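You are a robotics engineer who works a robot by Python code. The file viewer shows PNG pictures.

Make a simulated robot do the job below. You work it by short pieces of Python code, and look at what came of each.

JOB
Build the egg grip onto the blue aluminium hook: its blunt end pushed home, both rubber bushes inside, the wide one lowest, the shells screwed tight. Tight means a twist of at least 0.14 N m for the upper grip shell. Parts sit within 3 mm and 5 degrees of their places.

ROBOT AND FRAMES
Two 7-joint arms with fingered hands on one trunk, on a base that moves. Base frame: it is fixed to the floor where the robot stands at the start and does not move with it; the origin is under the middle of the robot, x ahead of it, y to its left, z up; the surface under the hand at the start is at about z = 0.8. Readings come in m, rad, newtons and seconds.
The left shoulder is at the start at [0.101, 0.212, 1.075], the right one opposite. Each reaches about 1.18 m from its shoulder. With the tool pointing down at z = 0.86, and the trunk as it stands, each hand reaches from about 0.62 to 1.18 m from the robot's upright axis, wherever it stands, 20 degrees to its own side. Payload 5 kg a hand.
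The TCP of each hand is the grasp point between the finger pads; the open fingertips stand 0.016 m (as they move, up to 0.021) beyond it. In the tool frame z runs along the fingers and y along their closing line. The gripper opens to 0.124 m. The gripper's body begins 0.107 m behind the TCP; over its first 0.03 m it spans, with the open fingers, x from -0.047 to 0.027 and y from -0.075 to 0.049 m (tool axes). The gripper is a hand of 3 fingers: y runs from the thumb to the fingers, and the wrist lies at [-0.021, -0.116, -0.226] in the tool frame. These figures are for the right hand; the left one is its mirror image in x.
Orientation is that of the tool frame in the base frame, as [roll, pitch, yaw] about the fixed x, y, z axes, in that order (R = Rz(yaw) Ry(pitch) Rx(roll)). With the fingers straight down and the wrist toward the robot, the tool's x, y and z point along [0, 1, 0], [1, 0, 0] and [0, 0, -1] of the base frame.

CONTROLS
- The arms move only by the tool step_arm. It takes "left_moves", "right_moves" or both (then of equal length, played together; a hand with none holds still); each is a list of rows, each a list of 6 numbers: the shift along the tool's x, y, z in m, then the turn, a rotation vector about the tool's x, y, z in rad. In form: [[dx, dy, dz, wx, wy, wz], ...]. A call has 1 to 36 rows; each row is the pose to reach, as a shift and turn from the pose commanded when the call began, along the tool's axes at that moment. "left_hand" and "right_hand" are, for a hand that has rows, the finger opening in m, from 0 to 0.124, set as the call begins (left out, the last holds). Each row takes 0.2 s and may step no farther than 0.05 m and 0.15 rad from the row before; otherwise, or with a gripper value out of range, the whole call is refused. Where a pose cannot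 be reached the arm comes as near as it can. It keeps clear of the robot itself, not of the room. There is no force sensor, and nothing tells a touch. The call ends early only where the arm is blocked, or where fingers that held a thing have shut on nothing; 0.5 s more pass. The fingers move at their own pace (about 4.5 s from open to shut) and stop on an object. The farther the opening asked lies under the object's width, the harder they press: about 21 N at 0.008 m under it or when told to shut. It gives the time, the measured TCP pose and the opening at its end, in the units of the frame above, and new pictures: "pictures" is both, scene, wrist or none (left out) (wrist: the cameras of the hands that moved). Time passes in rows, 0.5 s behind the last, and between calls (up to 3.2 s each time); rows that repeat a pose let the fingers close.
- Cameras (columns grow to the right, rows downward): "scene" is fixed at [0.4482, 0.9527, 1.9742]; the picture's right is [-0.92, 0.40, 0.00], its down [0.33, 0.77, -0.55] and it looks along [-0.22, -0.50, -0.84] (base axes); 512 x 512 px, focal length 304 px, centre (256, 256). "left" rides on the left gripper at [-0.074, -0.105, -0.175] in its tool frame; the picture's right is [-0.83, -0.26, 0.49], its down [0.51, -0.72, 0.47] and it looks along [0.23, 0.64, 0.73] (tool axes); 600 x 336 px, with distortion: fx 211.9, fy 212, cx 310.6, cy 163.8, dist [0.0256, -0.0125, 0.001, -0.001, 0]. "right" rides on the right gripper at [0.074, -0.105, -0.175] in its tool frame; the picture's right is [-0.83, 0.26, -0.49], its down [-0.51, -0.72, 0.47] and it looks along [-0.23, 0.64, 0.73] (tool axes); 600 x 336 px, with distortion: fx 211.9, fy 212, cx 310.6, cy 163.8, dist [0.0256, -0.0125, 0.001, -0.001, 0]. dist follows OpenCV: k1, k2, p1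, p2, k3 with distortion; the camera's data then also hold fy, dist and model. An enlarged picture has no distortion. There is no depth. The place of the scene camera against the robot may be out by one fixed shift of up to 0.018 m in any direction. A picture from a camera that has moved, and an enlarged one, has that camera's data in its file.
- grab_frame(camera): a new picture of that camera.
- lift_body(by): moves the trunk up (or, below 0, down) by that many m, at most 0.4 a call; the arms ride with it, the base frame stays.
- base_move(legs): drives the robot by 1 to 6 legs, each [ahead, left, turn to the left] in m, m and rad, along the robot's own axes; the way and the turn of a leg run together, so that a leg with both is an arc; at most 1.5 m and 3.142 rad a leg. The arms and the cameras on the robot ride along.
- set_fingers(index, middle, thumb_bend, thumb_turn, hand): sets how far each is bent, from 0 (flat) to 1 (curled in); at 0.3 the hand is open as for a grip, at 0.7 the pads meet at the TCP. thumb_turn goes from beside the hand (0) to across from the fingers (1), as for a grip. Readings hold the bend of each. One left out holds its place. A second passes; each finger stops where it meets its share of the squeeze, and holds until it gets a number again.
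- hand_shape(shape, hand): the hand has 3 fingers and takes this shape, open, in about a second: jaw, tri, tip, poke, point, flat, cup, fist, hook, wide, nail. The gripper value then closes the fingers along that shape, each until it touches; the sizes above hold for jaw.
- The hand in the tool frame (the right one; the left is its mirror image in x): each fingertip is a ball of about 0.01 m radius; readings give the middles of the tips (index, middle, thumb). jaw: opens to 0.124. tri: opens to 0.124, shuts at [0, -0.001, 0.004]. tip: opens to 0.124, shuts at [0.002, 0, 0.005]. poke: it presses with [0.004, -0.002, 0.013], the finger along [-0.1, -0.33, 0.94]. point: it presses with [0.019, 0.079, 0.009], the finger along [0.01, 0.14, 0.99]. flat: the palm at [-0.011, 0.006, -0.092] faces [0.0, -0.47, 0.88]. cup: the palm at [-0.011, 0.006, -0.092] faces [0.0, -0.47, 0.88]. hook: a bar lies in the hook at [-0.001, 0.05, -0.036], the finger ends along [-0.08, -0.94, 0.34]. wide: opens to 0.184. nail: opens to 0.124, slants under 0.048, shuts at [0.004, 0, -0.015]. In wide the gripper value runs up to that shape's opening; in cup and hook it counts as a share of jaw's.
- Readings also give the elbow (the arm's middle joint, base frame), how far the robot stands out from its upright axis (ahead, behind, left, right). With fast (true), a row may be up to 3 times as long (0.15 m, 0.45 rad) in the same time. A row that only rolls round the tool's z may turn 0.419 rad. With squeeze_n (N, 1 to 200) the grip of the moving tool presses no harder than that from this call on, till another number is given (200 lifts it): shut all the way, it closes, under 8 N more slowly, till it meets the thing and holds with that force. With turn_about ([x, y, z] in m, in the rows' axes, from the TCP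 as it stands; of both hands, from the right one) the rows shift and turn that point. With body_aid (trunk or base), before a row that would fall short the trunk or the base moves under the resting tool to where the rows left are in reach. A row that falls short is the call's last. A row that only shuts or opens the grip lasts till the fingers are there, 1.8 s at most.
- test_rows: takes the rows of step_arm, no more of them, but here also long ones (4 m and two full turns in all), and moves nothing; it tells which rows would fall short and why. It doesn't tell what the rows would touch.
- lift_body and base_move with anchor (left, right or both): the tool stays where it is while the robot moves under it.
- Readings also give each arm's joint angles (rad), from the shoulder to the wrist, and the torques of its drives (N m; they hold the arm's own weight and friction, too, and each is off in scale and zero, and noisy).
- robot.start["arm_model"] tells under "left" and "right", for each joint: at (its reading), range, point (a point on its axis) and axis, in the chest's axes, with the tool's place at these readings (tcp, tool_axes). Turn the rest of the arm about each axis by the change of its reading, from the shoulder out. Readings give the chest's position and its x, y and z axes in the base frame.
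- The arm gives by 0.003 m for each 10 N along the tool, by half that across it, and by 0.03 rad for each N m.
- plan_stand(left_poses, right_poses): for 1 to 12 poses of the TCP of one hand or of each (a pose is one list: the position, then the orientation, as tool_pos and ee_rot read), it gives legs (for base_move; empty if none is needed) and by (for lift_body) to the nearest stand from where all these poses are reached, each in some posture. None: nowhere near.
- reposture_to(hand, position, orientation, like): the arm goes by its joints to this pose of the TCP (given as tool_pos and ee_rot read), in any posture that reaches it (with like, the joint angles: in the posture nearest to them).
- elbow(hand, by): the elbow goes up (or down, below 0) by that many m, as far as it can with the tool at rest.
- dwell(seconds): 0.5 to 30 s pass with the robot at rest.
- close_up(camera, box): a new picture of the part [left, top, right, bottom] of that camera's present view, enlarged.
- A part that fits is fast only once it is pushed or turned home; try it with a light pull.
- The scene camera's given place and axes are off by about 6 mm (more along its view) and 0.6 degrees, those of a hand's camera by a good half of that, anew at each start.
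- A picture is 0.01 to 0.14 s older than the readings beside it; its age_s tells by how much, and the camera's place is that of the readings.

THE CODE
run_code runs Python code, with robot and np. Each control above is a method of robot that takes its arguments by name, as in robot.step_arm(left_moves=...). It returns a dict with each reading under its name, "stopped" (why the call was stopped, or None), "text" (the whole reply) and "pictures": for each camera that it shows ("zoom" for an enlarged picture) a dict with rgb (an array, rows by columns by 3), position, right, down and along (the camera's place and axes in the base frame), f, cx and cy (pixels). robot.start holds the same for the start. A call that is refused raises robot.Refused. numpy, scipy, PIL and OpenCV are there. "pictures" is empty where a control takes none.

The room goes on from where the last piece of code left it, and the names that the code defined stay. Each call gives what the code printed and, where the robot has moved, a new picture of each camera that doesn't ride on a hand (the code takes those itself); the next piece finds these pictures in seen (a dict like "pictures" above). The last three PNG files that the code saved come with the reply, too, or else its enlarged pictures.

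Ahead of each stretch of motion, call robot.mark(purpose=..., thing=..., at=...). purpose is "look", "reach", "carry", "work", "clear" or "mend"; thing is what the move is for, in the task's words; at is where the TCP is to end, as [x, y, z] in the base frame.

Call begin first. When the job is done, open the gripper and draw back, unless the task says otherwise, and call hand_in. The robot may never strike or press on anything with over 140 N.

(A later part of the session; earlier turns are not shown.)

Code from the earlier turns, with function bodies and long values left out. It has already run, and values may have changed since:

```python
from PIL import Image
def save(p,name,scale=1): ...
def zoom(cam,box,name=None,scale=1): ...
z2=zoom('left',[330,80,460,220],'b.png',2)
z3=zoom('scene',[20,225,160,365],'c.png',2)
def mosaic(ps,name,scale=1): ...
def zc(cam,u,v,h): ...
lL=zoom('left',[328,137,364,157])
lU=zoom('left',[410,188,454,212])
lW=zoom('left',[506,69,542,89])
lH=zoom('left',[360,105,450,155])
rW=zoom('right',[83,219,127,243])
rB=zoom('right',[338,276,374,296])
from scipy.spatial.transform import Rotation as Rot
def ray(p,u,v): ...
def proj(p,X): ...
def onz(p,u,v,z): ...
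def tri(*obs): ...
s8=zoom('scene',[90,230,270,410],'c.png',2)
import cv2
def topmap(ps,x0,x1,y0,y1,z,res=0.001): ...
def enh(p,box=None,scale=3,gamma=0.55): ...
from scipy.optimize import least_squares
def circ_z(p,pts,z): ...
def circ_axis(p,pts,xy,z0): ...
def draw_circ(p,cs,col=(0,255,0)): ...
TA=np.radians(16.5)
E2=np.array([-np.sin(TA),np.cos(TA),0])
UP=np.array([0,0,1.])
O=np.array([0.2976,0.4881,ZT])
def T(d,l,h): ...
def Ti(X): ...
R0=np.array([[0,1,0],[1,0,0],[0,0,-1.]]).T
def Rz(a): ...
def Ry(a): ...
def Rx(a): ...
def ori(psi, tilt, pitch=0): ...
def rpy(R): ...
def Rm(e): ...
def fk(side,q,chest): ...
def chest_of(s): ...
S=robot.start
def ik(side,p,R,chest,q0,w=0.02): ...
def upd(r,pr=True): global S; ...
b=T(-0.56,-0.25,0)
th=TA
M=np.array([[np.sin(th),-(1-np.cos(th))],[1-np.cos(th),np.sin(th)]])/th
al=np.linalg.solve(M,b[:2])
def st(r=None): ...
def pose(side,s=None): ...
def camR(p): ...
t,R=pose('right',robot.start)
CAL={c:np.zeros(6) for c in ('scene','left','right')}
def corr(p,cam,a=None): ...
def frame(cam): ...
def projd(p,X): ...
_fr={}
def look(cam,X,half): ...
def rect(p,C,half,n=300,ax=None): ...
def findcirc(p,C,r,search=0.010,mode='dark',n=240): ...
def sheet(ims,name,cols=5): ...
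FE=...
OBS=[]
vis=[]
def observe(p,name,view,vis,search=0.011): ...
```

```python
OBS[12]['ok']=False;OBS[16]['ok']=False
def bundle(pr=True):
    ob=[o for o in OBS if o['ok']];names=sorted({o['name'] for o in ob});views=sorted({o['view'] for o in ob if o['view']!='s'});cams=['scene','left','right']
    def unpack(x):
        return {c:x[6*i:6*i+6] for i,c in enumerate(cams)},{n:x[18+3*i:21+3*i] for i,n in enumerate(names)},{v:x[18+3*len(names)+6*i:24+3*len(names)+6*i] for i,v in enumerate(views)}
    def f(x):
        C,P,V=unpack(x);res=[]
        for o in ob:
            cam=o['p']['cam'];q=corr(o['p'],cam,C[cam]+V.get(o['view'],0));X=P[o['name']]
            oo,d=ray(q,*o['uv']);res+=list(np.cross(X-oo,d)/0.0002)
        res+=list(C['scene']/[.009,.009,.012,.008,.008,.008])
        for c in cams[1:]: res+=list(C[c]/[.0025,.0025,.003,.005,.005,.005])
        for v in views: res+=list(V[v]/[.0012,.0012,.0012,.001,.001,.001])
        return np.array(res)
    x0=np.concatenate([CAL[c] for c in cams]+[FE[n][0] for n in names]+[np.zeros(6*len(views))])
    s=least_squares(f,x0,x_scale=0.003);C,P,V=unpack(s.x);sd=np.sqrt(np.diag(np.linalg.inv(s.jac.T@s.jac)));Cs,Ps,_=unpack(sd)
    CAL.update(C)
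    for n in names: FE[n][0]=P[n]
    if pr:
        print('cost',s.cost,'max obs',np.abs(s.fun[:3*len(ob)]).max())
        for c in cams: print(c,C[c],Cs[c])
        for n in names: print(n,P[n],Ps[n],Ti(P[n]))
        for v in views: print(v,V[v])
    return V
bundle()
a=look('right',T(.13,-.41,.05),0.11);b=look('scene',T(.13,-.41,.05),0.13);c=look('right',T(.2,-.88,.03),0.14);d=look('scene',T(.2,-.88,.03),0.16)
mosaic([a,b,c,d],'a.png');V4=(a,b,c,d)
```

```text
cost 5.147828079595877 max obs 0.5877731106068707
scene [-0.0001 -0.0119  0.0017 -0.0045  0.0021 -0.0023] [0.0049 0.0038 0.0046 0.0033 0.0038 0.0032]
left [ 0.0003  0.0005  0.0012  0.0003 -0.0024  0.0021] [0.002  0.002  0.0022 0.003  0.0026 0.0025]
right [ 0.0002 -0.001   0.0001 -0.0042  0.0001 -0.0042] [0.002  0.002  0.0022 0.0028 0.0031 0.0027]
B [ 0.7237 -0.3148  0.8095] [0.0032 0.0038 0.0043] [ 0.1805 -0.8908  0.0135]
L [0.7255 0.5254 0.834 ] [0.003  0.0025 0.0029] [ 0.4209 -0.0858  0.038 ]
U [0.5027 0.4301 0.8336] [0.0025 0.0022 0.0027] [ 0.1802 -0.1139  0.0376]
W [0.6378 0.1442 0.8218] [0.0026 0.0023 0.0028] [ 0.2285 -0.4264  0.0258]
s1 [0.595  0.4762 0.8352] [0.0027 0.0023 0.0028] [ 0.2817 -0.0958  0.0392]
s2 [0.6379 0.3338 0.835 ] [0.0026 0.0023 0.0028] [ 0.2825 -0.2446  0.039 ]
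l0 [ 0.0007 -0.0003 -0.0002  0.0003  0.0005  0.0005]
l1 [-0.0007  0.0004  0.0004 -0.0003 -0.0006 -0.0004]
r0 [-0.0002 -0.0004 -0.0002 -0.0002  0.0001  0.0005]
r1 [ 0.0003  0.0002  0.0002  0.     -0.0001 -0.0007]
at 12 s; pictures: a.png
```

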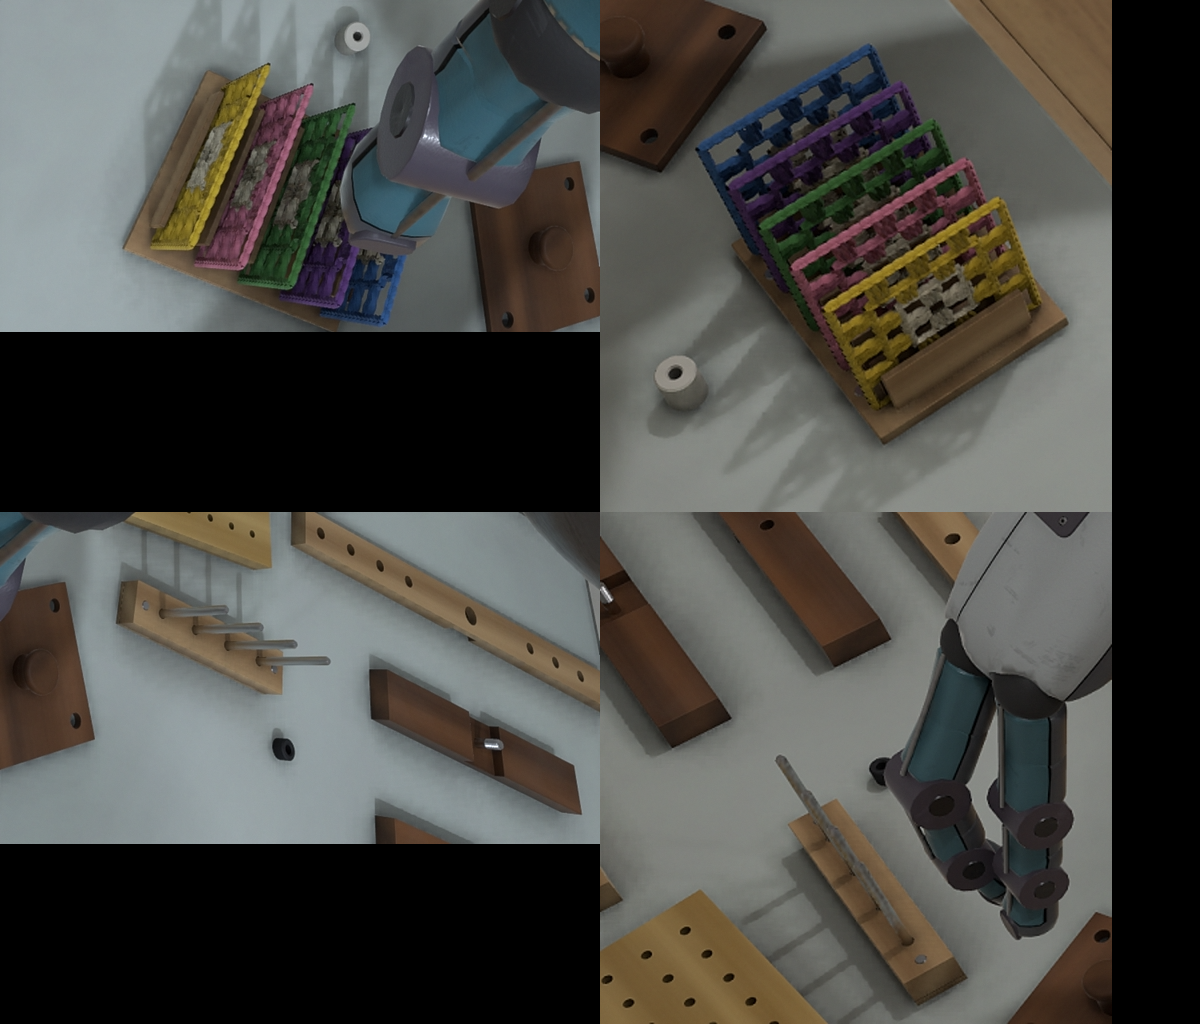

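```python
ZT=0.800;O[2]=ZT
a,b,c,d=V4
def pt(n,*o):
    X,e=tri(*o);print(n,Ti(X),round(max(e),4));return X
pt('yellow top far',(a,269,64),(b,822-600,303));pt('yellow top near',(a,194,249),(b,1001-600,197));pt('green top far',(a,354,103),(b,759-600,225));pt('blue top near',(a,386,325),(b,871-600,45))
pt('pin4 top',(c,326,661-512),(d,780-600,760-512));pt('pin1 base',(c,164,612-512),(d,908-600,941-512));pt('rack end near',(c,268,694-512),(d,835-600,800-512));pt('rack start',(c,123,622-512),(d,945-600,957-512))
for n,(u,v) in dict(sl1a=(671,747),sl1b=(731,719),sl2a=(833,668),sl2b=(891,639)).items(): print(n,Ti(onz(d,u-600,v-512,ZT)))
pt('sl1 top',(c,389,671-512),(d,659-600,720-512))
pt('sheet top L',(corr(z3,'scene'),430/2,748/2),(frame('right'),562/2,203/2));print(Ti(onz(corr(s8,'scene'),325/2,549/2,ZT)),Ti(onz(corr(s8,'scene'),880/2,478/2,ZT)),Ti(onz(corr(s8,'scene'),215/2,1003/2,ZT)))
CMD={s:list(pose(s)) for s in ('left','right')}
for s_ in CMD: CMD[s_][1]=Rz(np.degrees(S[s_+'_ee_rot'][2])-90)@R0
LOG={s:[] for s in CMD}
from scipy.interpolate import PchipInterpolator
def path(side,wps,v=0.035,w=0.12,n=None,ease=True):
    ps=[CMD[side][0]]+[np.asarray(p,float) for p,_ in wps];Rs=[CMD[side][1]]
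    for _,R in wps: Rs.append(Rs[-1] if R is None else R)
    seg=[max(np.linalg.norm(ps[i+1]-ps[i])/v,Rot.from_matrix(Rs[i].T@Rs[i+1]).magnitude()/w,1e-6) for i in range(len(wps))]
    s=np.r_[0,np.cumsum(seg)]
    N=n or max(1,int(np.ceil(s[-1]*(1.15 if ease else 1)-1e-6)))
    u=np.arange(1,N+1)/N
    if ease and N>3: u=0.5*u+0.5*(3*u*u-2*u**3)
    f=PchipInterpolator(s,Ti(np.array(ps)));out=[]
    for t in u*s[-1]:
        i=min(np.searchsorted(s,t,side='right')-1,len(seg)-1);k=(t-s[i])/seg[i]
        out.append((T(*f(t)),Rs[i]@Rot.from_rotvec(k*Rot.from_matrix(Rs[i].T@Rs[i+1]).as_rotvec()).as_matrix()))
    return out
def rows(side,P):
    p0,R0_=CMD[side]
    return [[*map(float,R0_.T@(p-p0)),*map(float,Rot.from_matrix(R0_.T@R).as_rotvec())] for p,R in P]
def test(**P): print(robot.test_rows(**{s+'_moves':rows(s,p) for s,p in P.items()})['text'])
def go(left=None,right=None,pr=True,**kw):
    P={s:p for s,p in (('left',left),('right',right)) if p is not None}
    r=robot.step_arm(**{s+'_moves':rows(s,p) for s,p in P.items()},**kw);upd(r,False)
    for s,p in P.items():
        CMD[s]=[p[-1][0].copy(),p[-1][1].copy()]
    if r['stopped']: print('STOPPED',r['stopped']);print(r['text'])
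    else:
        ex=[l for l in r['text'].split('\n') if l.split(':')[0] not in r]
        if ex: print(ex)
    for s in P:
        t,R=pose(s);e=t-CMD[s][0];er=Rot.from_matrix(R@CMD[s][1].T).as_rotvec();LOG[s].append(np.r_[e,er])
        if pr: print(s,'at',Ti(t),'err mm',(e*1000).round(1),'mrad',(er*1000).round(0),'gap',r[s+'_finger_gap'],r[s+'_fingertips'][0],r[s+'_fingertips'][2],'\n  q',r[s+'_joint angles'],'tau',r[s+'_joint torques'],'elbow',Ti(np.array(r[s+'_elbow'])).round(2))
    return r
def hand_spheres(side,g):
    ch=[[(0.001,g/2+0.01,0.004,0.0105),(0.003,g*0.4+0.026,-0.012,0.014),(0.006,g*0.25+0.04,-0.035,0.015),(0.012,0.035,-0.08,0.017)],
        [(-0.0127,-0.004,-0.051,0.0105),(-0.015,0.005,-0.028,0.015),(-0.017,0.035,-0.028,0.016),(-0.018,0.04,-0.078,0.018)],
        [(0,-g/2-0.011,0.004,0.011),(0,-g*0.4-0.024,-0.02,0.016),(0,-g*0.25-0.038,-0.06,0.018),(0,-0.045,-0.115,0.025)],
        [(-0.008,0.02,-0.1,0.034),(-0.01,-0.03,-0.14,0.036),(-0.015,-0.065,-0.17,0.04),(-0.021,-0.09,-0.19,0.05),(-0.021,-0.116,-0.226,0.075)],
        [(0.02,-0.095,-0.19,0.015),(0.074,-0.11,-0.185,0.025)]]
    out=[]
    for c_ in ch:
        c_=np.array(c_)
        for i in range(len(c_)-1): out+=list(np.linspace(c_[i],c_[i+1],4,endpoint=False))
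        out.append(c_[-1])
    out=np.array(out)
    if side=='left': out[:,0]*=-1
    return out
BOX={'gold':(.279,.285,-.123,-.117,0,.155),'red':(.279,.286,-.224,-.217,0,.155),'blue':(.279,.285,-.173,-.167,0,.155),'hrack':(.264,.30,-.257,-.083,0,.035),'squares':(.06,.165,-.50,-.35,0,.108),
'pins':(.228,.236,-.845,-.73,0,.125),'prack':(.214,.25,-.865,-.705,0,.025),'slat1':(.23,.275,-1.25,-1.0,0,.025),'slat2':(.11,.155,-1.25,-1.0,0,.025),'knob':(.08,.22,-.71,-.57,0,.04),'wall':(.55,.6,-2,2,-1,2),'U':(.162,.198,-.132,-.096,0,.034),'table':(0,.53,-2,0,-.03,0)}
def clear(side,p,R,g,skip=()):
    H=hand_spheres(side,g);X=Ti(p+H[:,:3]@R.T);r=H[:,3];out={}
    for n,b in BOX.items():
        if n in skip: continue
        lo=np.array(b[0::2]);hi=np.array(b[1::2]);out[n]=(np.linalg.norm(X-np.clip(X,lo,hi),axis=1)-r).min()
    a0=np.array([.328,-.64,0]);u=np.array([.152,0,.265]);L_=np.linalg.norm(u);u=u/L_
    Y=X-a0;Q=np.clip(Y@u,0,L_)[:,None]*u+np.clip(Y[:,1],0,.432)[:,None]*np.array([0,1,0]);out['sheet']=(np.linalg.norm(Y-Q,axis=1)-r).min()
    o='left' if side=='right' else 'right';H2=hand_spheres(o,S[o+'_finger_gap']);X2=Ti(CMD[o][0]+H2[:,:3]@CMD[o][1].T)
    out['hand']=(np.linalg.norm(X[:,None]-X2[None],axis=2)-r[:,None]-H2[None,:,3]).min()
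    return out
def chk(side,P,g,skip=(),lim=0.04):
    m={}
    for k,(p,R) in enumerate(P):
        for n,v in clear(side,p,R,g,skip).items():
            if n not in m or v<m[n][0]: m[n]=(v,k)
    print('clearance',{n:(round(float(v)*1000),k) for n,(v,k) in m.items() if v<lim})
RL=ori(10,-50);Lt=Ti(FE['L'][0])
gL=T(Lt[0],Lt[1],0.016)-RL@np.array([0,0,0.004])
PL=path('left',[(T(0.25,0.17,0.24),ori(8,-38)),(gL-RL[:,2]*0.08+UP*0.01,RL)],v=0.038)
chk('left',PL+[(gL,RL)],0.06);print(len(PL));test(left=PL+[(gL,RL)])
for psi in (0,15,30,45): 
    print(psi);chk('right',[(T(.2285,-.4264,.02),ori(psi,30))],0.04);chk('right',[(T(.1805,-.8908,.014),ori(psi-30,30))],0.035);chk('right',[(T(.282,-.17,.11),ori(psi-15,18))],0.03)
```

```text
yellow top far [ 0.1601 -0.3499  0.1151] 0.0006
yellow top near [ 0.0625 -0.3536  0.1067] 0.0001
green top far [ 0.1611 -0.4098  0.1124] 0.0002
blue top near [ 0.0635 -0.4742  0.1065] 0.0
pin4 top [ 0.2303 -0.8448  0.0897] 0.0005
pin1 base [ 0.2296 -0.7338  0.026 ] 0.0005
rack end near [ 0.2144 -0.8721  0.0117] 0.0058
rack start [ 0.2154 -0.7107  0.0153] 0.0059
sl1a [ 0.2763 -1.0029  0.    ]
sl1b [ 0.2367 -1.0015  0.    ]
sl2a [ 0.1665 -1.002   0.    ]
sl2b [ 0.1256 -1.0023  0.    ]
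sl1 top [ 0.2729 -0.9982  0.0253] 0.0011
sheet top L [ 0.4778 -0.2069  0.266 ] 0.001
[ 0.3278 -0.2112  0.    ] [-0.0058 -0.0023  0.    ] [0.5217 0.0032 0.    ]
clearance {'table': (5, 24)}
24
every row is in reach
left fingertips at the last pose, as now bent (base frame): [[0.789, 0.556, 0.817], [0.697, 0.571, 0.844], [0.66, 0.494, 0.817]]
0
clearance {'squares': (-6, 0), 'table': (6, 0)}
clearance {'prack': (27, 0), 'table': (0, 0)}
clearance {'gold': (34, 0), 'red': (5, 0), 'blue': (5, 0)}
15
clearance {'squares': (7, 0), 'table': (6, 0)}
clearance {'prack': (20, 0), 'table': (0, 0)}
clearance {'gold': (39, 0), 'red': (9, 0), 'blue': (5, 0)}
30
clearance {'squares': (18, 0), 'table': (6, 0)}
clearance {'pins': (36, 0), 'prack': (13, 0), 'table': (0, 0)}
clearance {'gold': (33, 0), 'red': (9, 0), 'blue': (4, 0)}
45
clearance {'squares': (26, 0), 'table': (6, 0)}
clearance {'pins': (26, 0), 'prack': (5, 0), 'table': (0, 0)}
clearance {'gold': (26, 0), 'red': (11, 0), 'blue': (4, 0)}
at 14 s; pictures: scene
```

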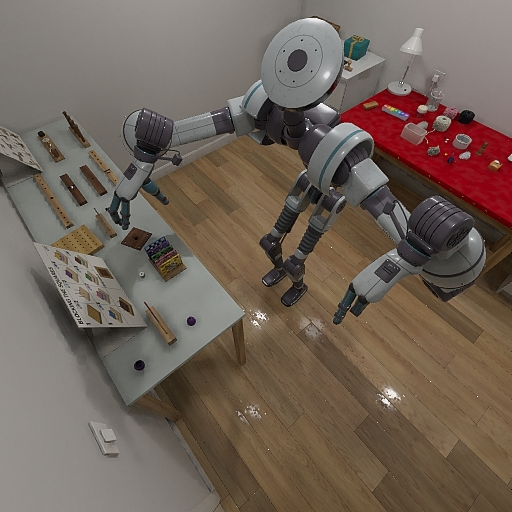

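```python
BOX['squares']=(.06,.165,-.50,-.345,0,.115);BOX['pins']=(.226,.234,-.85,-.73,0,.095)
robot.mark(purpose='reach',thing='lower grip shell and blue hook',at=[float(x) for x in gL])
upd(robot.hand_shape(shape='tip',hand='right'),False)
RH=ori(20,18);gH=T(.282,-.170,.108)-RH@np.array([0.002,0,0.005])
PR=path('right',[(gH+UP*0.10-E2*0.01,RH)],n=len(PL))
chk('right',PR,0.06)
go(left=PL,right=PR,left_hand=0.06,right_hand=0.03)
save(frame('left'),'a.png',2);save(frame('right'),'b.png',2)
vis=[]
for cam,view in (('left','l2'),('right','r2')):
    for n in FE:
        p=look(cam,FE[n][0],0.022)
        if p is not None: observe(p,n,view,vis,0.007)
sheet(vis,'c.png')
```

```text
clearance {}
left at [ 0.4107 -0.0219  0.0795] err mm [ 0.8  0.7 -0.5] mrad [-3.  5. -1.] gap 0.0598 [0.0, 0.04, 0.0048] [-0.0006, -0.0413, 0.0039] 
  q [1.171, 0.419, -0.319, 1.065, 1.169, -0.89, 0.346] tau [43.33, 10.12, 8.16, 15.42, 0.96, 1.47, 0.21] elbow [-0.18  0.14  0.17]
right at [ 0.2851 -0.181   0.212 ] err mm [ 1.2  2.7 -0.1] mrad [-3. -0. -3.] gap 0.0297 [0.0024, 0.0244, 0.0049] [0.0005, -0.0258, 0.0043] 
  q [1.567, 0.405, -1.023, 1.494, 1.004, -1.185, 0.682] tau [48.8, 4.37, 20.44, 12.4, -0.31, 1.32, 0.76] elbow [-0.08 -0.62  0.3 ]
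25 l2 L [0.7215 0.5271 0.834 ] 0.0111
26 r2 L [0.7258 0.5259 0.834 ] 0.0111
27 r2 U [0.5032 0.4307 0.8336] 0.0036
28 r2 s1 [0.5951 0.4767 0.8352] 0.0032
29 r2 s2 [0.6381 0.3345 0.835 ] 0.0032
at 21 s; pictures: scene, a.png, b.png, c.png
```

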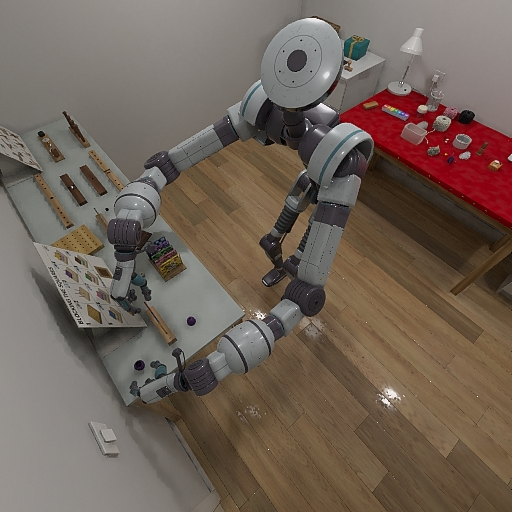

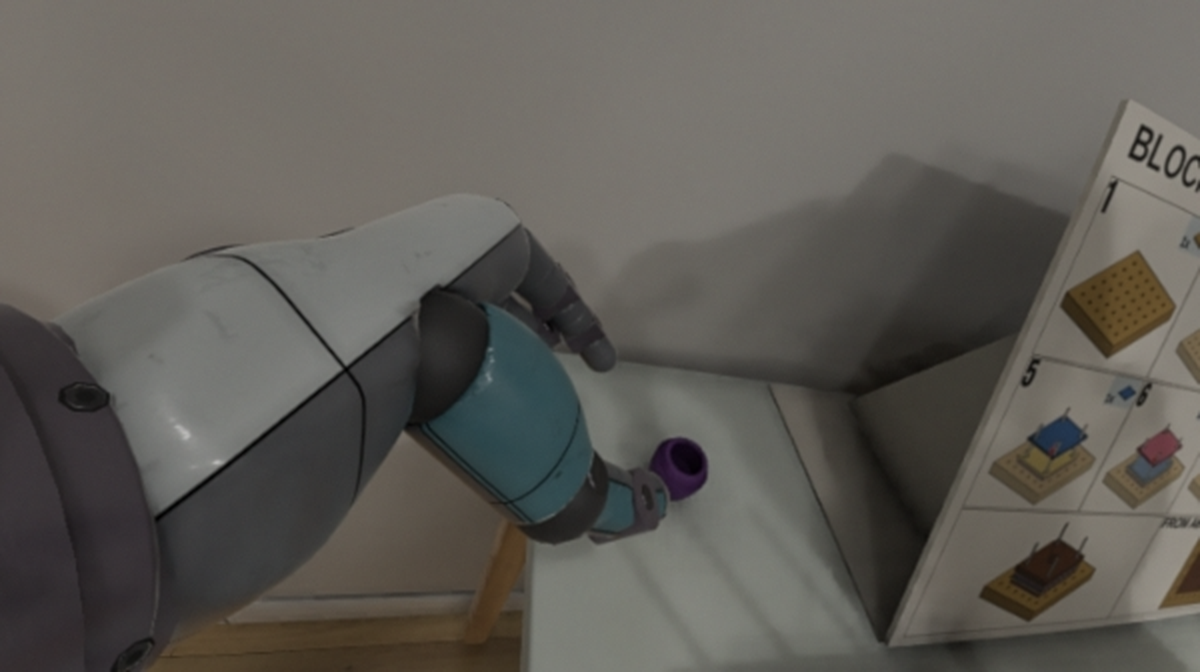

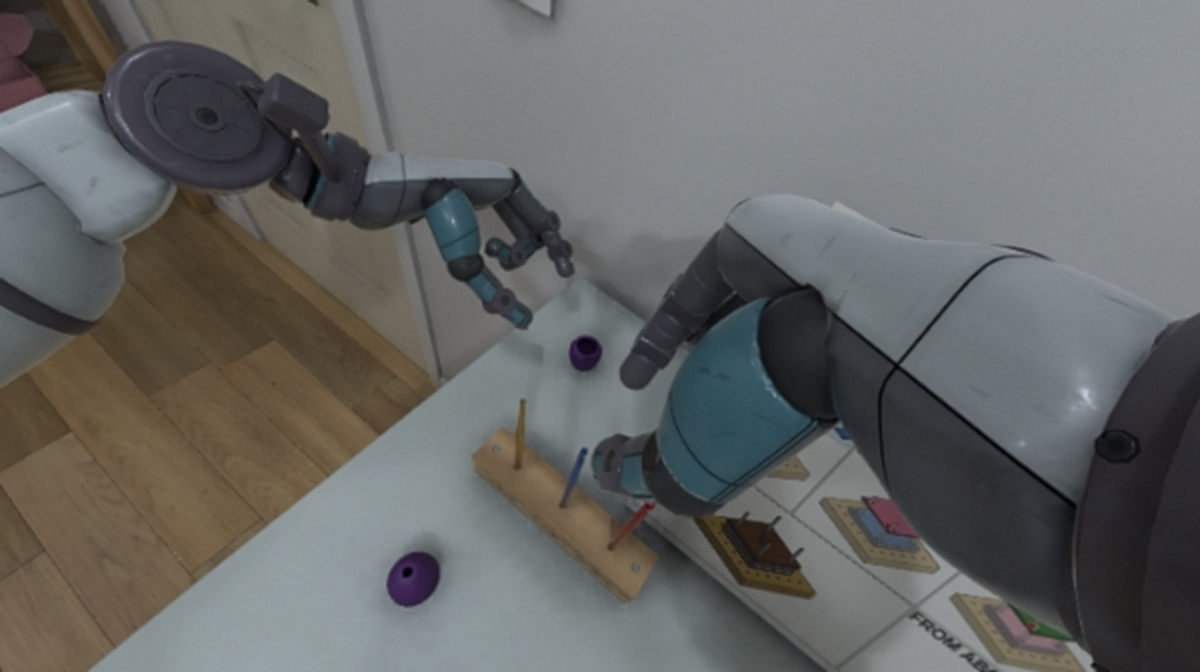

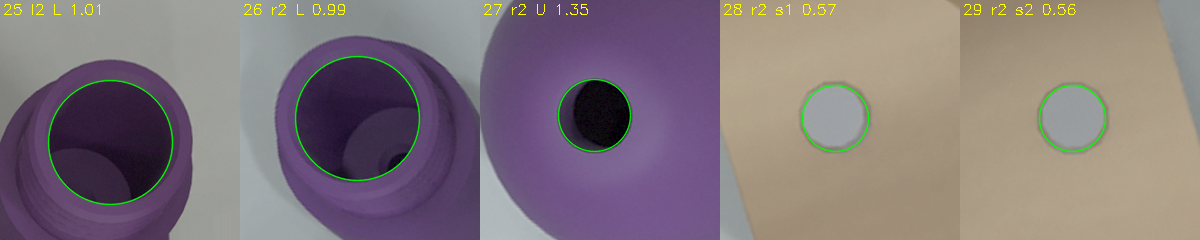

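```python
def orth(M): u,_,vt=np.linalg.svd(M);return u@vt
MNT={'right':(np.array([0.074,-0.105,-0.175]),orth(np.array([[-0.8303,0.2621,-0.4919],[-0.507,-0.7216,0.4713],[-0.2314,0.6408,0.732]]).T)),
     'left':(np.array([-0.074,-0.105,-0.175]),orth(np.array([[-0.8303,-0.2621,0.4919],[0.507,-0.7216,0.4713],[0.2314,0.6408,0.732]]).T))}
V=bundle()
def tips(side,P=None):
    t,R=P or pose(side);return np.array(S[side+'_fingertips'])@R.T+t
def tool_from_cam(p):
    side=p['cam'];R=orth(p['raw'][1])@MNT[side][1].T
    return p['raw'][0]-R@MNT[side][0],R
def draw_sph(p,Cs,col=(0,255,0)):
    q=dict(p);im=np.ascontiguousarray(np.asarray(p['rgb']).astype(np.uint8)).copy();t=np.linspace(0,2*np.pi,60)
    for C,r in Cs:
        d=C-p['position'];d/=np.linalg.norm(d);a=np.cross(d,[0.3,0.2,1]);a/=np.linalg.norm(a);b=np.cross(d,a)
        uv=proj(p,C+r*(np.cos(t)[:,None]*a+np.sin(t)[:,None]*b))-0.5
        cv2.polylines(im,[np.round(uv*16).astype(np.int32)],False,col,1,cv2.LINE_AA,4)
    q['rgb']=im;return q
ims=[];TP={}
for side in ('left','right'):
    f_=frame(side);P=tool_from_cam(f_);print(side,'cam-based tcp - reading',P[0]-pose(side)[0],'- cmd',P[0]-CMD[side][0])
    tp=tips(side,P)
    for k in (0,2):
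        p=enh(look(side,tp[k],0.018),None,1,0.6);TP[side,k]=p;ims.append(draw_sph(p,[(tp[k],0.01)]))
mosaic(ims,'a.png')
tp=tips('left');p=enh(look('scene',(tp[0]+tp[2])/2,0.06),None,1.2,0.7);p2=enh(look('right',(tp[0]+tp[2])/2+E2*0.02,0.05),None,1.2,0.7)
mosaic([draw_sph(p,[(x,0.01) for x in tp]),draw_sph(p2,[(x,0.01) for x in tp])],'b.png')
hR=look('right',T(.282,-.17,.105),0.05);hS=look('scene',T(.282,-.17,.095),0.05);mosaic([hR,hS],'c.png')
```

```text
cost 6.684942990474043 max obs 0.7222463579978355
scene [-0.0003 -0.0114  0.0043 -0.004   0.0027 -0.0026] [0.0044 0.0034 0.0038 0.0029 0.0036 0.0027]
left [ 0.0015  0.0006  0.0018 -0.0009 -0.0017  0.0026] [0.0015 0.0016 0.0019 0.0025 0.0021 0.0021]
right [-0.0004  0.0001  0.0005 -0.0057 -0.0009 -0.0043] [0.0017 0.0016 0.0017 0.0022 0.0026 0.0022]
B [ 0.7221 -0.3149  0.8079] [0.0027 0.0038 0.0038] [ 0.179  -0.8905  0.0079]
L [0.7239 0.5248 0.8327] [0.0023 0.0016 0.0022] [ 0.4192 -0.0859  0.0327]
U [0.5014 0.4296 0.8325] [0.0019 0.0015 0.0021] [ 0.1788 -0.114   0.0325]
W [0.6363 0.1439 0.8206] [0.002  0.0018 0.0022] [ 0.227  -0.4262  0.0206]
s1 [0.5935 0.4756 0.8341] [0.002  0.0016 0.0021] [ 0.2801 -0.096   0.0341]
s2 [0.6364 0.3334 0.8337] [0.002  0.0016 0.0021] [ 0.2809 -0.2446  0.0337]
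l0 [ 0.0007  0.0003 -0.0003  0.0002  0.0005  0.0004]
l1 [-0.0008  0.0006  0.0004 -0.0004 -0.0007 -0.0003]
l2 [ 0.0004 -0.0008  0.0002  0.0001  0.0001 -0.    ]
r0 [-0.0003 -0.0003 -0.0001 -0.0002  0.0001  0.0004]
r1 [ 0.0002 -0.      0.0007  0.0002 -0.0001 -0.0007]
r2 [ 0.      0.0003 -0.0005 -0.0002 -0.      0.0001]
left cam-based tcp - reading [0.0006 0.0007 0.0001] - cmd [ 0.0014  0.0014 -0.0004]
right cam-based tcp - reading [ 0.0011 -0.001   0.0008] - cmd [0.0023 0.0017 0.0006]
at 21 s; pictures: a.png, b.png, c.png
```

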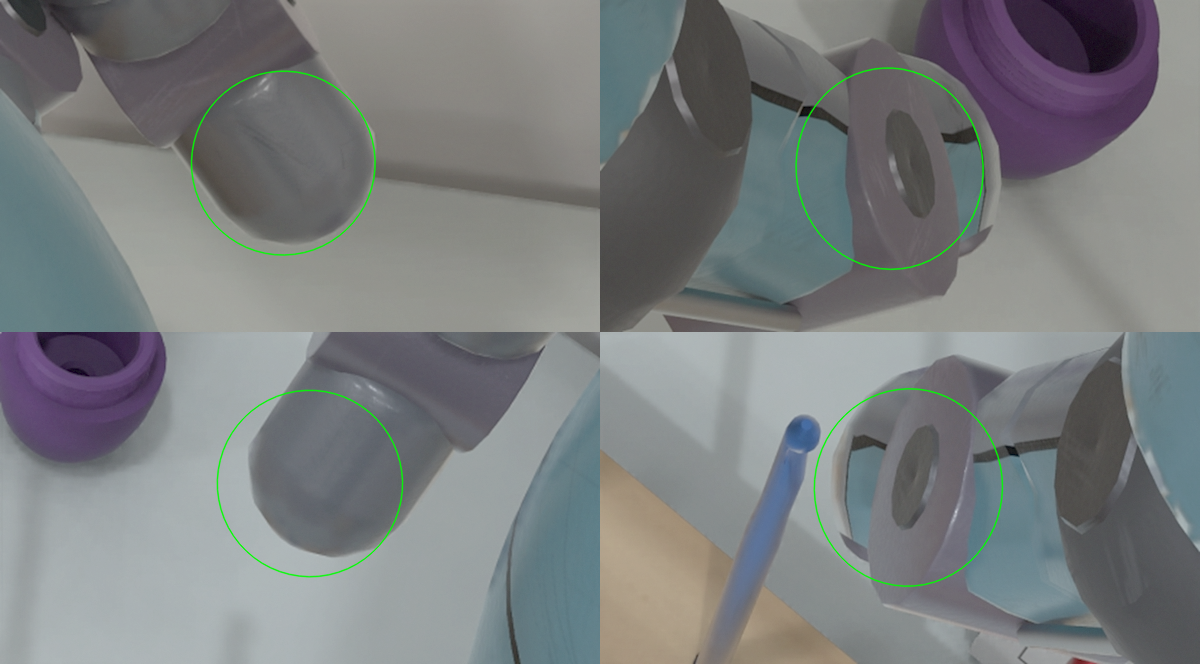

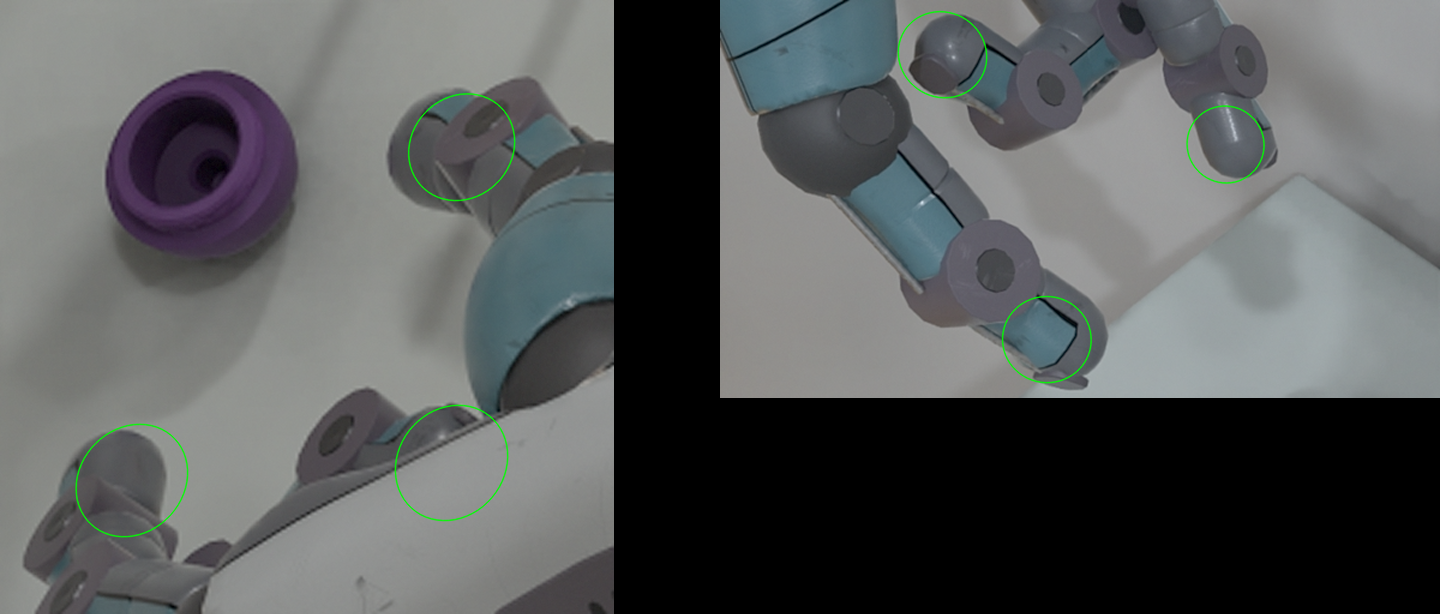

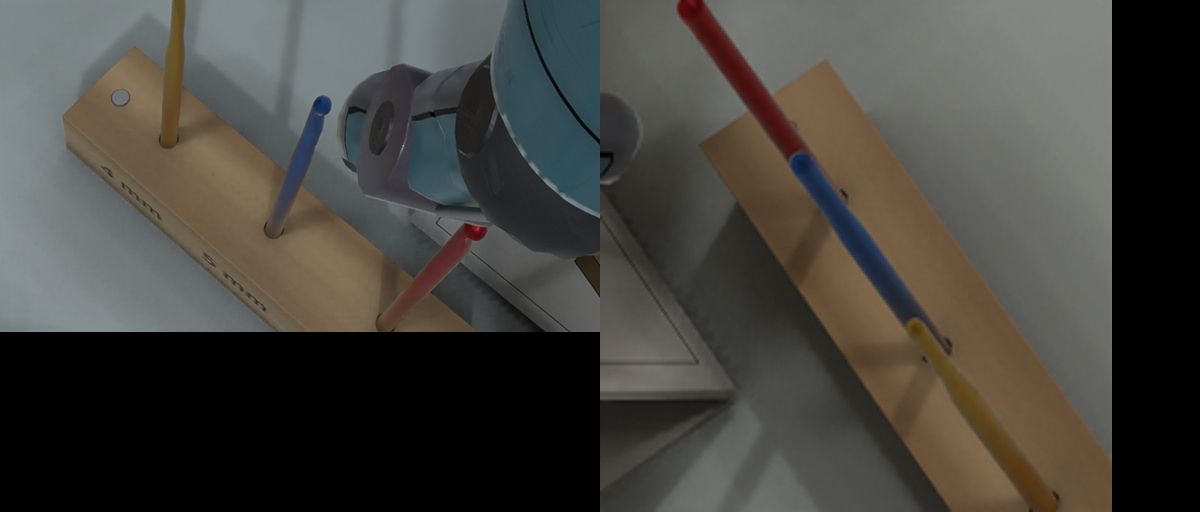

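```python
TOBS=[]
def slim(p): return {k:x for k,x in p.items() if k!='rgb'}
def addtip(p,uv,view,side,k,hview):
    f_=frame(side);TOBS.append(dict(p=slim(p),uv=uv,view=view,hraw=f_['raw'],hview=hview,Xc=MNT[side][1].T@(np.array(S[side+'_fingertips'][k])-MNT[side][0])))
addtip(TP['left',0],(294,162),'l2','left',0,'l2');addtip(TP['right',0],(331,474-332),'r2','right',0,'r2')
addtip(p,(117,478),'s','left',0,'l2');addtip(p,(446,150),'s','left',2,'l2');addtip(p2,(1233-720,143),'r2','left',0,'l2');addtip(p2,(1063-720,336),'r2','left',2,'l2')
def bundle(pr=True):
    ob=[o for o in OBS if o['ok']];names=sorted({o['name'] for o in ob});views=sorted(({o['view'] for o in ob+TOBS}|{o['hview'] for o in TOBS})-{'s'});cams=['scene','left','right']
    def unpack(x):
        return {c:x[6*i:6*i+6] for i,c in enumerate(cams)},{n:x[18+3*i:21+3*i] for i,n in enumerate(names)},{v:x[18+3*len(names)+6*i:24+3*len(names)+6*i] for i,v in enumerate(views)}
    def f(x):
        C,P,V=unpack(x);res=[]
        for o in ob:
            cam=o['p']['cam'];q=corr(o['p'],cam,C[cam]+V.get(o['view'],0));X=P[o['name']]
            oo,d=ray(q,*o['uv']);res+=list(np.cross(X-oo,d)/0.0002)
        for o in TOBS:
            cam=o['p']['cam'];q=corr(o['p'],cam,C[cam]+V.get(o['view'],0));v=V[o['hview']];R=orth(o['hraw'][1])
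            X=o['hraw'][0]+R@(v[:3]+Rot.from_rotvec(v[3:]).apply(o['Xc']))
            oo,d=ray(q,*o['uv']);res+=list(np.cross(X-oo,d)/0.0005)
        res+=list(C['scene']/[.009,.009,.012,.008,.008,.008])
        for c in cams[1:]: res+=list(C[c]/[.0025,.0025,.003,.005,.005,.005])
        for v in views: res+=list(V[v]/[.001,.001,.001,.001,.001,.001])
        return np.array(res)
    x0=np.concatenate([CAL[c] for c in cams]+[FE[n][0] for n in names]+[np.zeros(6*len(views))])
    s=least_squares(f,x0,x_scale=0.003);C,P,V=unpack(s.x);sd=np.sqrt(np.diag(np.linalg.inv(s.jac.T@s.jac)));Cs,Ps,_=unpack(sd)
    CAL.update(C);_fr.clear()
    for n in names: FE[n][0]=P[n]
    if pr:
        print('cost',s.cost,'max obs',np.abs(s.fun[:3*len(ob)]).max(),np.abs(s.fun[3*len(ob):3*len(ob)+3*len(TOBS)]).max())
        for c in cams: print(c,C[c],Cs[c])
        for n in names: print(n,P[n],Ps[n],Ti(P[n]))
        for v in views: print(v,V[v])
    return V
V=bundle()
cr=lambda p,v=None: corr(p,p['cam'],CAL[p['cam']]+(V[v] if v else 0))
lH_=corr(lH,'left')
htop=pt('hook top',(cr(hR,'r2'),322,104),(cr(hS),802-600,162),(cr(lH_,'l0'),860-600,389-332))
hbase=pt('hook base',(cr(hR,'r2'),274,229),(cr(hS),935-600,348),(cr(lH_,'l0'),927-600,616-332))
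```

```text
cost 12.747094085664557 max obs 0.8714189660814775 1.3781633989145003
scene [-0.0009 -0.0121  0.0035 -0.0048  0.0045 -0.0037] [0.0039 0.003  0.0029 0.0027 0.0031 0.0023]
left [ 0.0005  0.0004  0.0013 -0.0022 -0.0024  0.0041] [0.0006 0.0007 0.0012 0.0021 0.0019 0.0017]
right [-0.0024  0.0011 -0.0001 -0.0045 -0.0008 -0.0032] [0.0007 0.0007 0.0011 0.002  0.0022 0.0017]
B [ 0.7207 -0.3134  0.8068] [0.0017 0.0028 0.0033] [ 0.178  -0.8886  0.0068]
L [0.7226 0.5261 0.8327] [0.0008 0.0007 0.001 ] [ 0.4183 -0.0843  0.0327]
U [0.5001 0.431  0.8327] [0.0007 0.0007 0.001 ] [ 0.1779 -0.1123  0.0327]
W [0.6349 0.1454 0.8203] [0.0009 0.0008 0.0014] [ 0.2261 -0.4244  0.0203]
s1 [0.5922 0.477  0.8342] [0.0008 0.0007 0.001 ] [ 0.2793 -0.0943  0.0342]
s2 [0.635  0.3348 0.8338] [0.0008 0.0007 0.0011] [ 0.28   -0.2428  0.0338]
l0 [ 0.0011  0.0009 -0.0004 -0.0002  0.0008  0.0005]
l1 [-0.0007  0.0005  0.0002 -0.0003 -0.0008 -0.0003]
l2 [ 0.0005 -0.0004  0.0006  0.0002  0.     -0.0001]
r0 [-0.0002 -0.0001 -0.0003 -0.0002  0.      0.0004]
r1 [ 0.0004 -0.0001  0.0006  0.0002  0.     -0.0007]
r2 [ 0.0003 -0.0005 -0.0002  0.0001  0.0001  0.0001]
hook top [ 0.2794 -0.1685  0.152 ] 0.0002
hook base [ 0.2796 -0.1688  0.0338] 0.0007
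at 21 s; pictures: none, as the robot has not moved
```

```python
def toolpose(side,view):
    f_=frame(side);v=V[view];R=orth(f_['raw'][1]);c=f_['raw'][0]+R@v[:3];R=R@Rot.from_rotvec(v[3:]).as_matrix()@MNT[side][1].T
    return c-R@MNT[side][0],R
tL,RLr=toolpose('left','l2');tR,RRr=toolpose('right','r2');print('true-cmd',tL-CMD['left'][0],tR-CMD['right'][0])
for n,(u1,u2) in dict(midDIP=((336,435),(329,89)),idxDIP=((60,521),(523,61)),thIP=((483,120),(275,270)),thMCP=((582,162),(148,116))).items():
    X,e=tri((cr(p),*u1),(cr(p2,'r2'),*u2));print(n,RLr.T@(X-tL),e)
q1=enh(look('scene',tL+RLr@[0,0.0,-0.05],0.075),None,1.3,0.7);q2=enh(look('right',tL+RLr@[0,0.0,-0.05],0.065),[50,0,550,332],1.5,0.7)
H=hand_spheres('left',0.06);Hs=[(tL+RLr@h[:3],h[3]) for h in H[[0,4,8,12,13,17,21,25,26,30,34,38,39]]]
mosaic([draw_sph(q1,Hs),draw_sph(q2,Hs)],'a.png')
```

```text
true-cmd [ 0.0023  0.0011 -0.0003] [0.0027 0.0018 0.0011]
midDIP [ 0.0038  0.0054 -0.0375] [0.0003821675985185633, 0.0003821675985185236]
idxDIP [-0.0114  0.0491 -0.0116] [0.00036998422370451174, 0.0003699842237044462]
thIP [-0.0121 -0.0503 -0.0207] [0.00045311881071465613, 0.00045311881071466583]
thMCP [-0.0162 -0.0557 -0.064 ] [0.002504805470724135, 0.0025048054707241998]
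at 21 s; pictures: a.png
```

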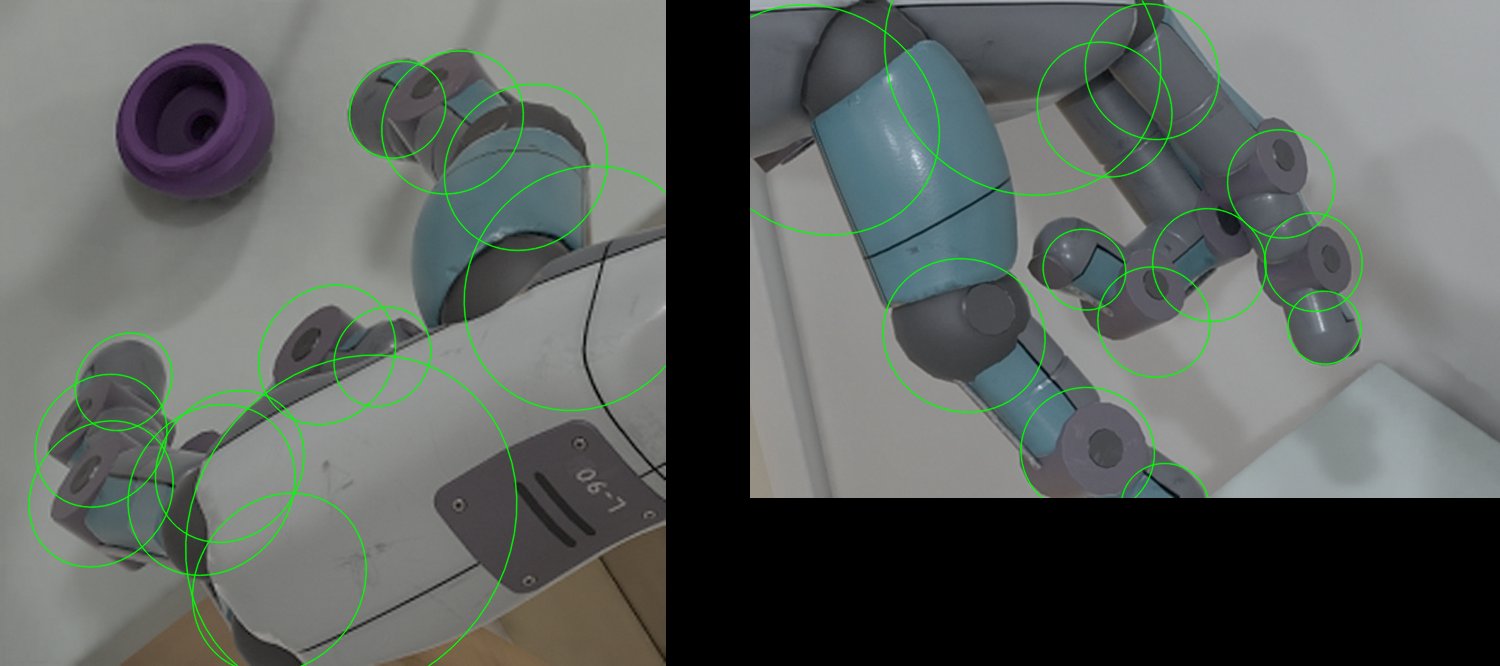

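```python
CMD['left'][0]+=np.array([0.002,0.001,-0.0003]);CMD['right'][0]+=np.array([0.0022,0.002,0.0005])
ZT=0.7988;O[2]=ZT
def hand_spheres(side,g):
    ch=[[(0.001,g/2+0.0095,0.005,0.009),(0.002,g*0.4+0.025,-0.0116,0.013),(0.005,g*0.25+0.039,-0.035,0.015),(0.012,0.037,-0.08,0.017)],
        [(-0.0127,-0.004,-0.051,0.0105),(-0.0145,0.005,-0.0375,0.014),(-0.017,0.033,-0.038,0.016),(-0.018,0.04,-0.078,0.018)],
        [(0,-g/2-0.011,0.004,0.011),(0,-g*0.4-0.026,-0.0205,0.016),(0,-g*0.25-0.04,-0.062,0.018),(0,-0.045,-0.115,0.025)],
        [(-0.008,0.02,-0.105,0.033),(-0.01,-0.03,-0.14,0.036),(-0.015,-0.065,-0.17,0.04),(-0.021,-0.09,-0.19,0.05),(-0.021,-0.13,-0.245,0.075)],
        [(0.02,-0.095,-0.19,0.015),(0.074,-0.11,-0.185,0.025)]]
    out=[]
    for c_ in ch:
        c_=np.array(c_)
        for i in range(len(c_)-1): out+=list(np.linspace(c_[i],c_[i+1],4,endpoint=False))
        out.append(c_[-1])
    out=np.array(out)
    if side=='left': out[:,0]*=-1
    return out
RL=ori(10,-60);Lt=Ti(FE['L'][0]);pinL=np.array([-0.0005,0,0.0047])
gL=T(Lt[0],Lt[1],0.0155)-RL@pinL
PL=path('left',[(gL,RL)],v=0.015);chk('left',PL,0.06)
robot.mark(purpose='reach',thing='lower grip shell',at=[float(x) for x in gL])
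go(left=PL,left_hand=0.05)
Lc=T(Lt[0],Lt[1],0.018)
def views(X,half,name='a.png',cams=('left','right','scene'),fn=None,gamma=0.7):
    out={}
    for c_ in cams:
        p_=look(c_,X,half)
        if p_ is not None: out[c_]=enh(p_,[0,90,512,422] if c_=='scene' and half<0 else None,1,gamma)
    mosaic([fn(p_) if fn else p_ for p_ in out.values()],name);return out
tp=tips('left',CMD['left'])
W_=views(Lc,0.045,fn=lambda p_:draw_circ(draw_sph(p_,[(tp[0],0.009),(tp[2],0.011)]),[(*FE['L'][0],0.0111)]))
```

```text
clearance {'table': (4, 6)}
left at [ 0.4153 -0.0809  0.0182] err mm [-1.9 -1.5  0.8] mrad [-2. -1. -3.] gap 0.0504 [-0.002, 0.0336, 0.0049] [-0.0005, -0.0351, 0.0027] 
  q [1.129, 0.288, -0.241, 0.906, 1.339, -0.782, 0.126] tau [43.11, 6.36, 5.32, 17.14, 1.06, 1.14, 0.24] elbow [-0.18  0.09  0.14]
at 23 s; pictures: scene, a.png
```

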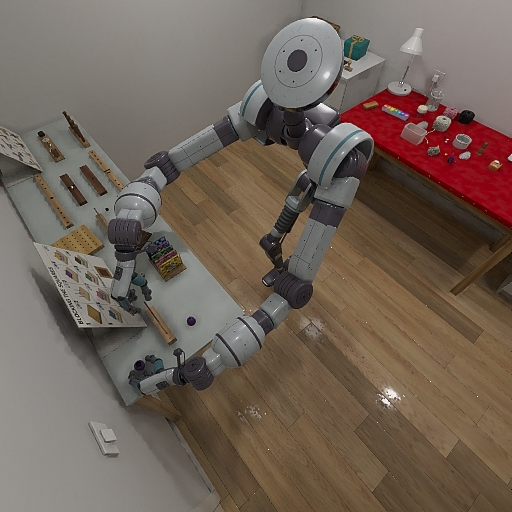

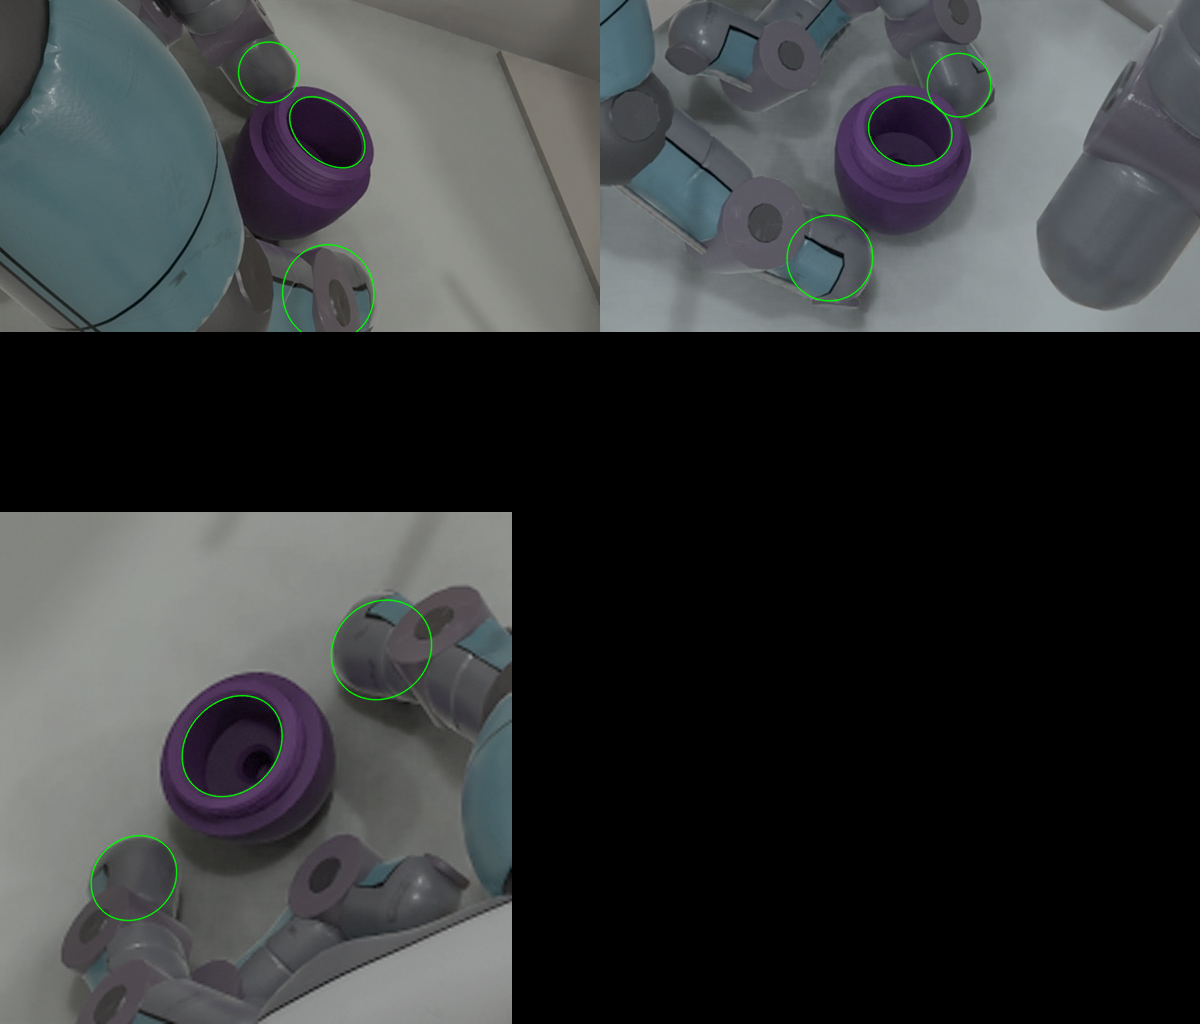

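```python
def hold(side,n=1): return [(CMD[side][0].copy(),CMD[side][1].copy())]*n
go(left=hold('left'),left_hand=0.0,squeeze_n=16)
tp=tips('left',CMD['left'])
def mosaic(ps,name,scale=1):
    ims=[Image.fromarray(np.asarray(p['rgb']).astype(np.uint8)) for p in ps]
    if len(ims)==3 and ims[0].height<400 and ims[1].height<400:
        M=Image.new('RGB',(ims[0].width+ims[2].width,max(ims[0].height+ims[1].height,ims[2].height)));M.paste(ims[0],(0,0));M.paste(ims[1],(0,ims[0].height));M.paste(ims[2],(ims[0].width,0))
    else:
        w=max(i.width for i in ims);h=max(i.height for i in ims);n=len(ims);c=2 if n>1 else 1
        M=Image.new('RGB',(w*c,h*((n+c-1)//c)))
        for k,i in enumerate(ims): M.paste(i,((k%c)*w,(k//c)*h))
    M.save(name)
W_=views(Lc,0.04,fn=lambda p_:draw_circ(draw_sph(p_,[(tp[0],0.009),(tp[2],0.011)]),[(*FE['L'][0],0.0111)]))
```

```text
left at [ 0.4152 -0.0811  0.0179] err mm [-2.  -1.7  0.5] mrad [ 1.  1. -2.] gap 0.0313 [-0.0021, 0.0249, 0.0052] [-0.0002, -0.0231, 0.0029] 
  q [1.129, 0.288, -0.241, 0.906, 1.337, -0.782, 0.126] tau [43.81, 6.5, 6.59, 16.36, 1.09, 0.98, 0.12] elbow [-0.18  0.09  0.14]
at 25 s; pictures: scene, a.png
```

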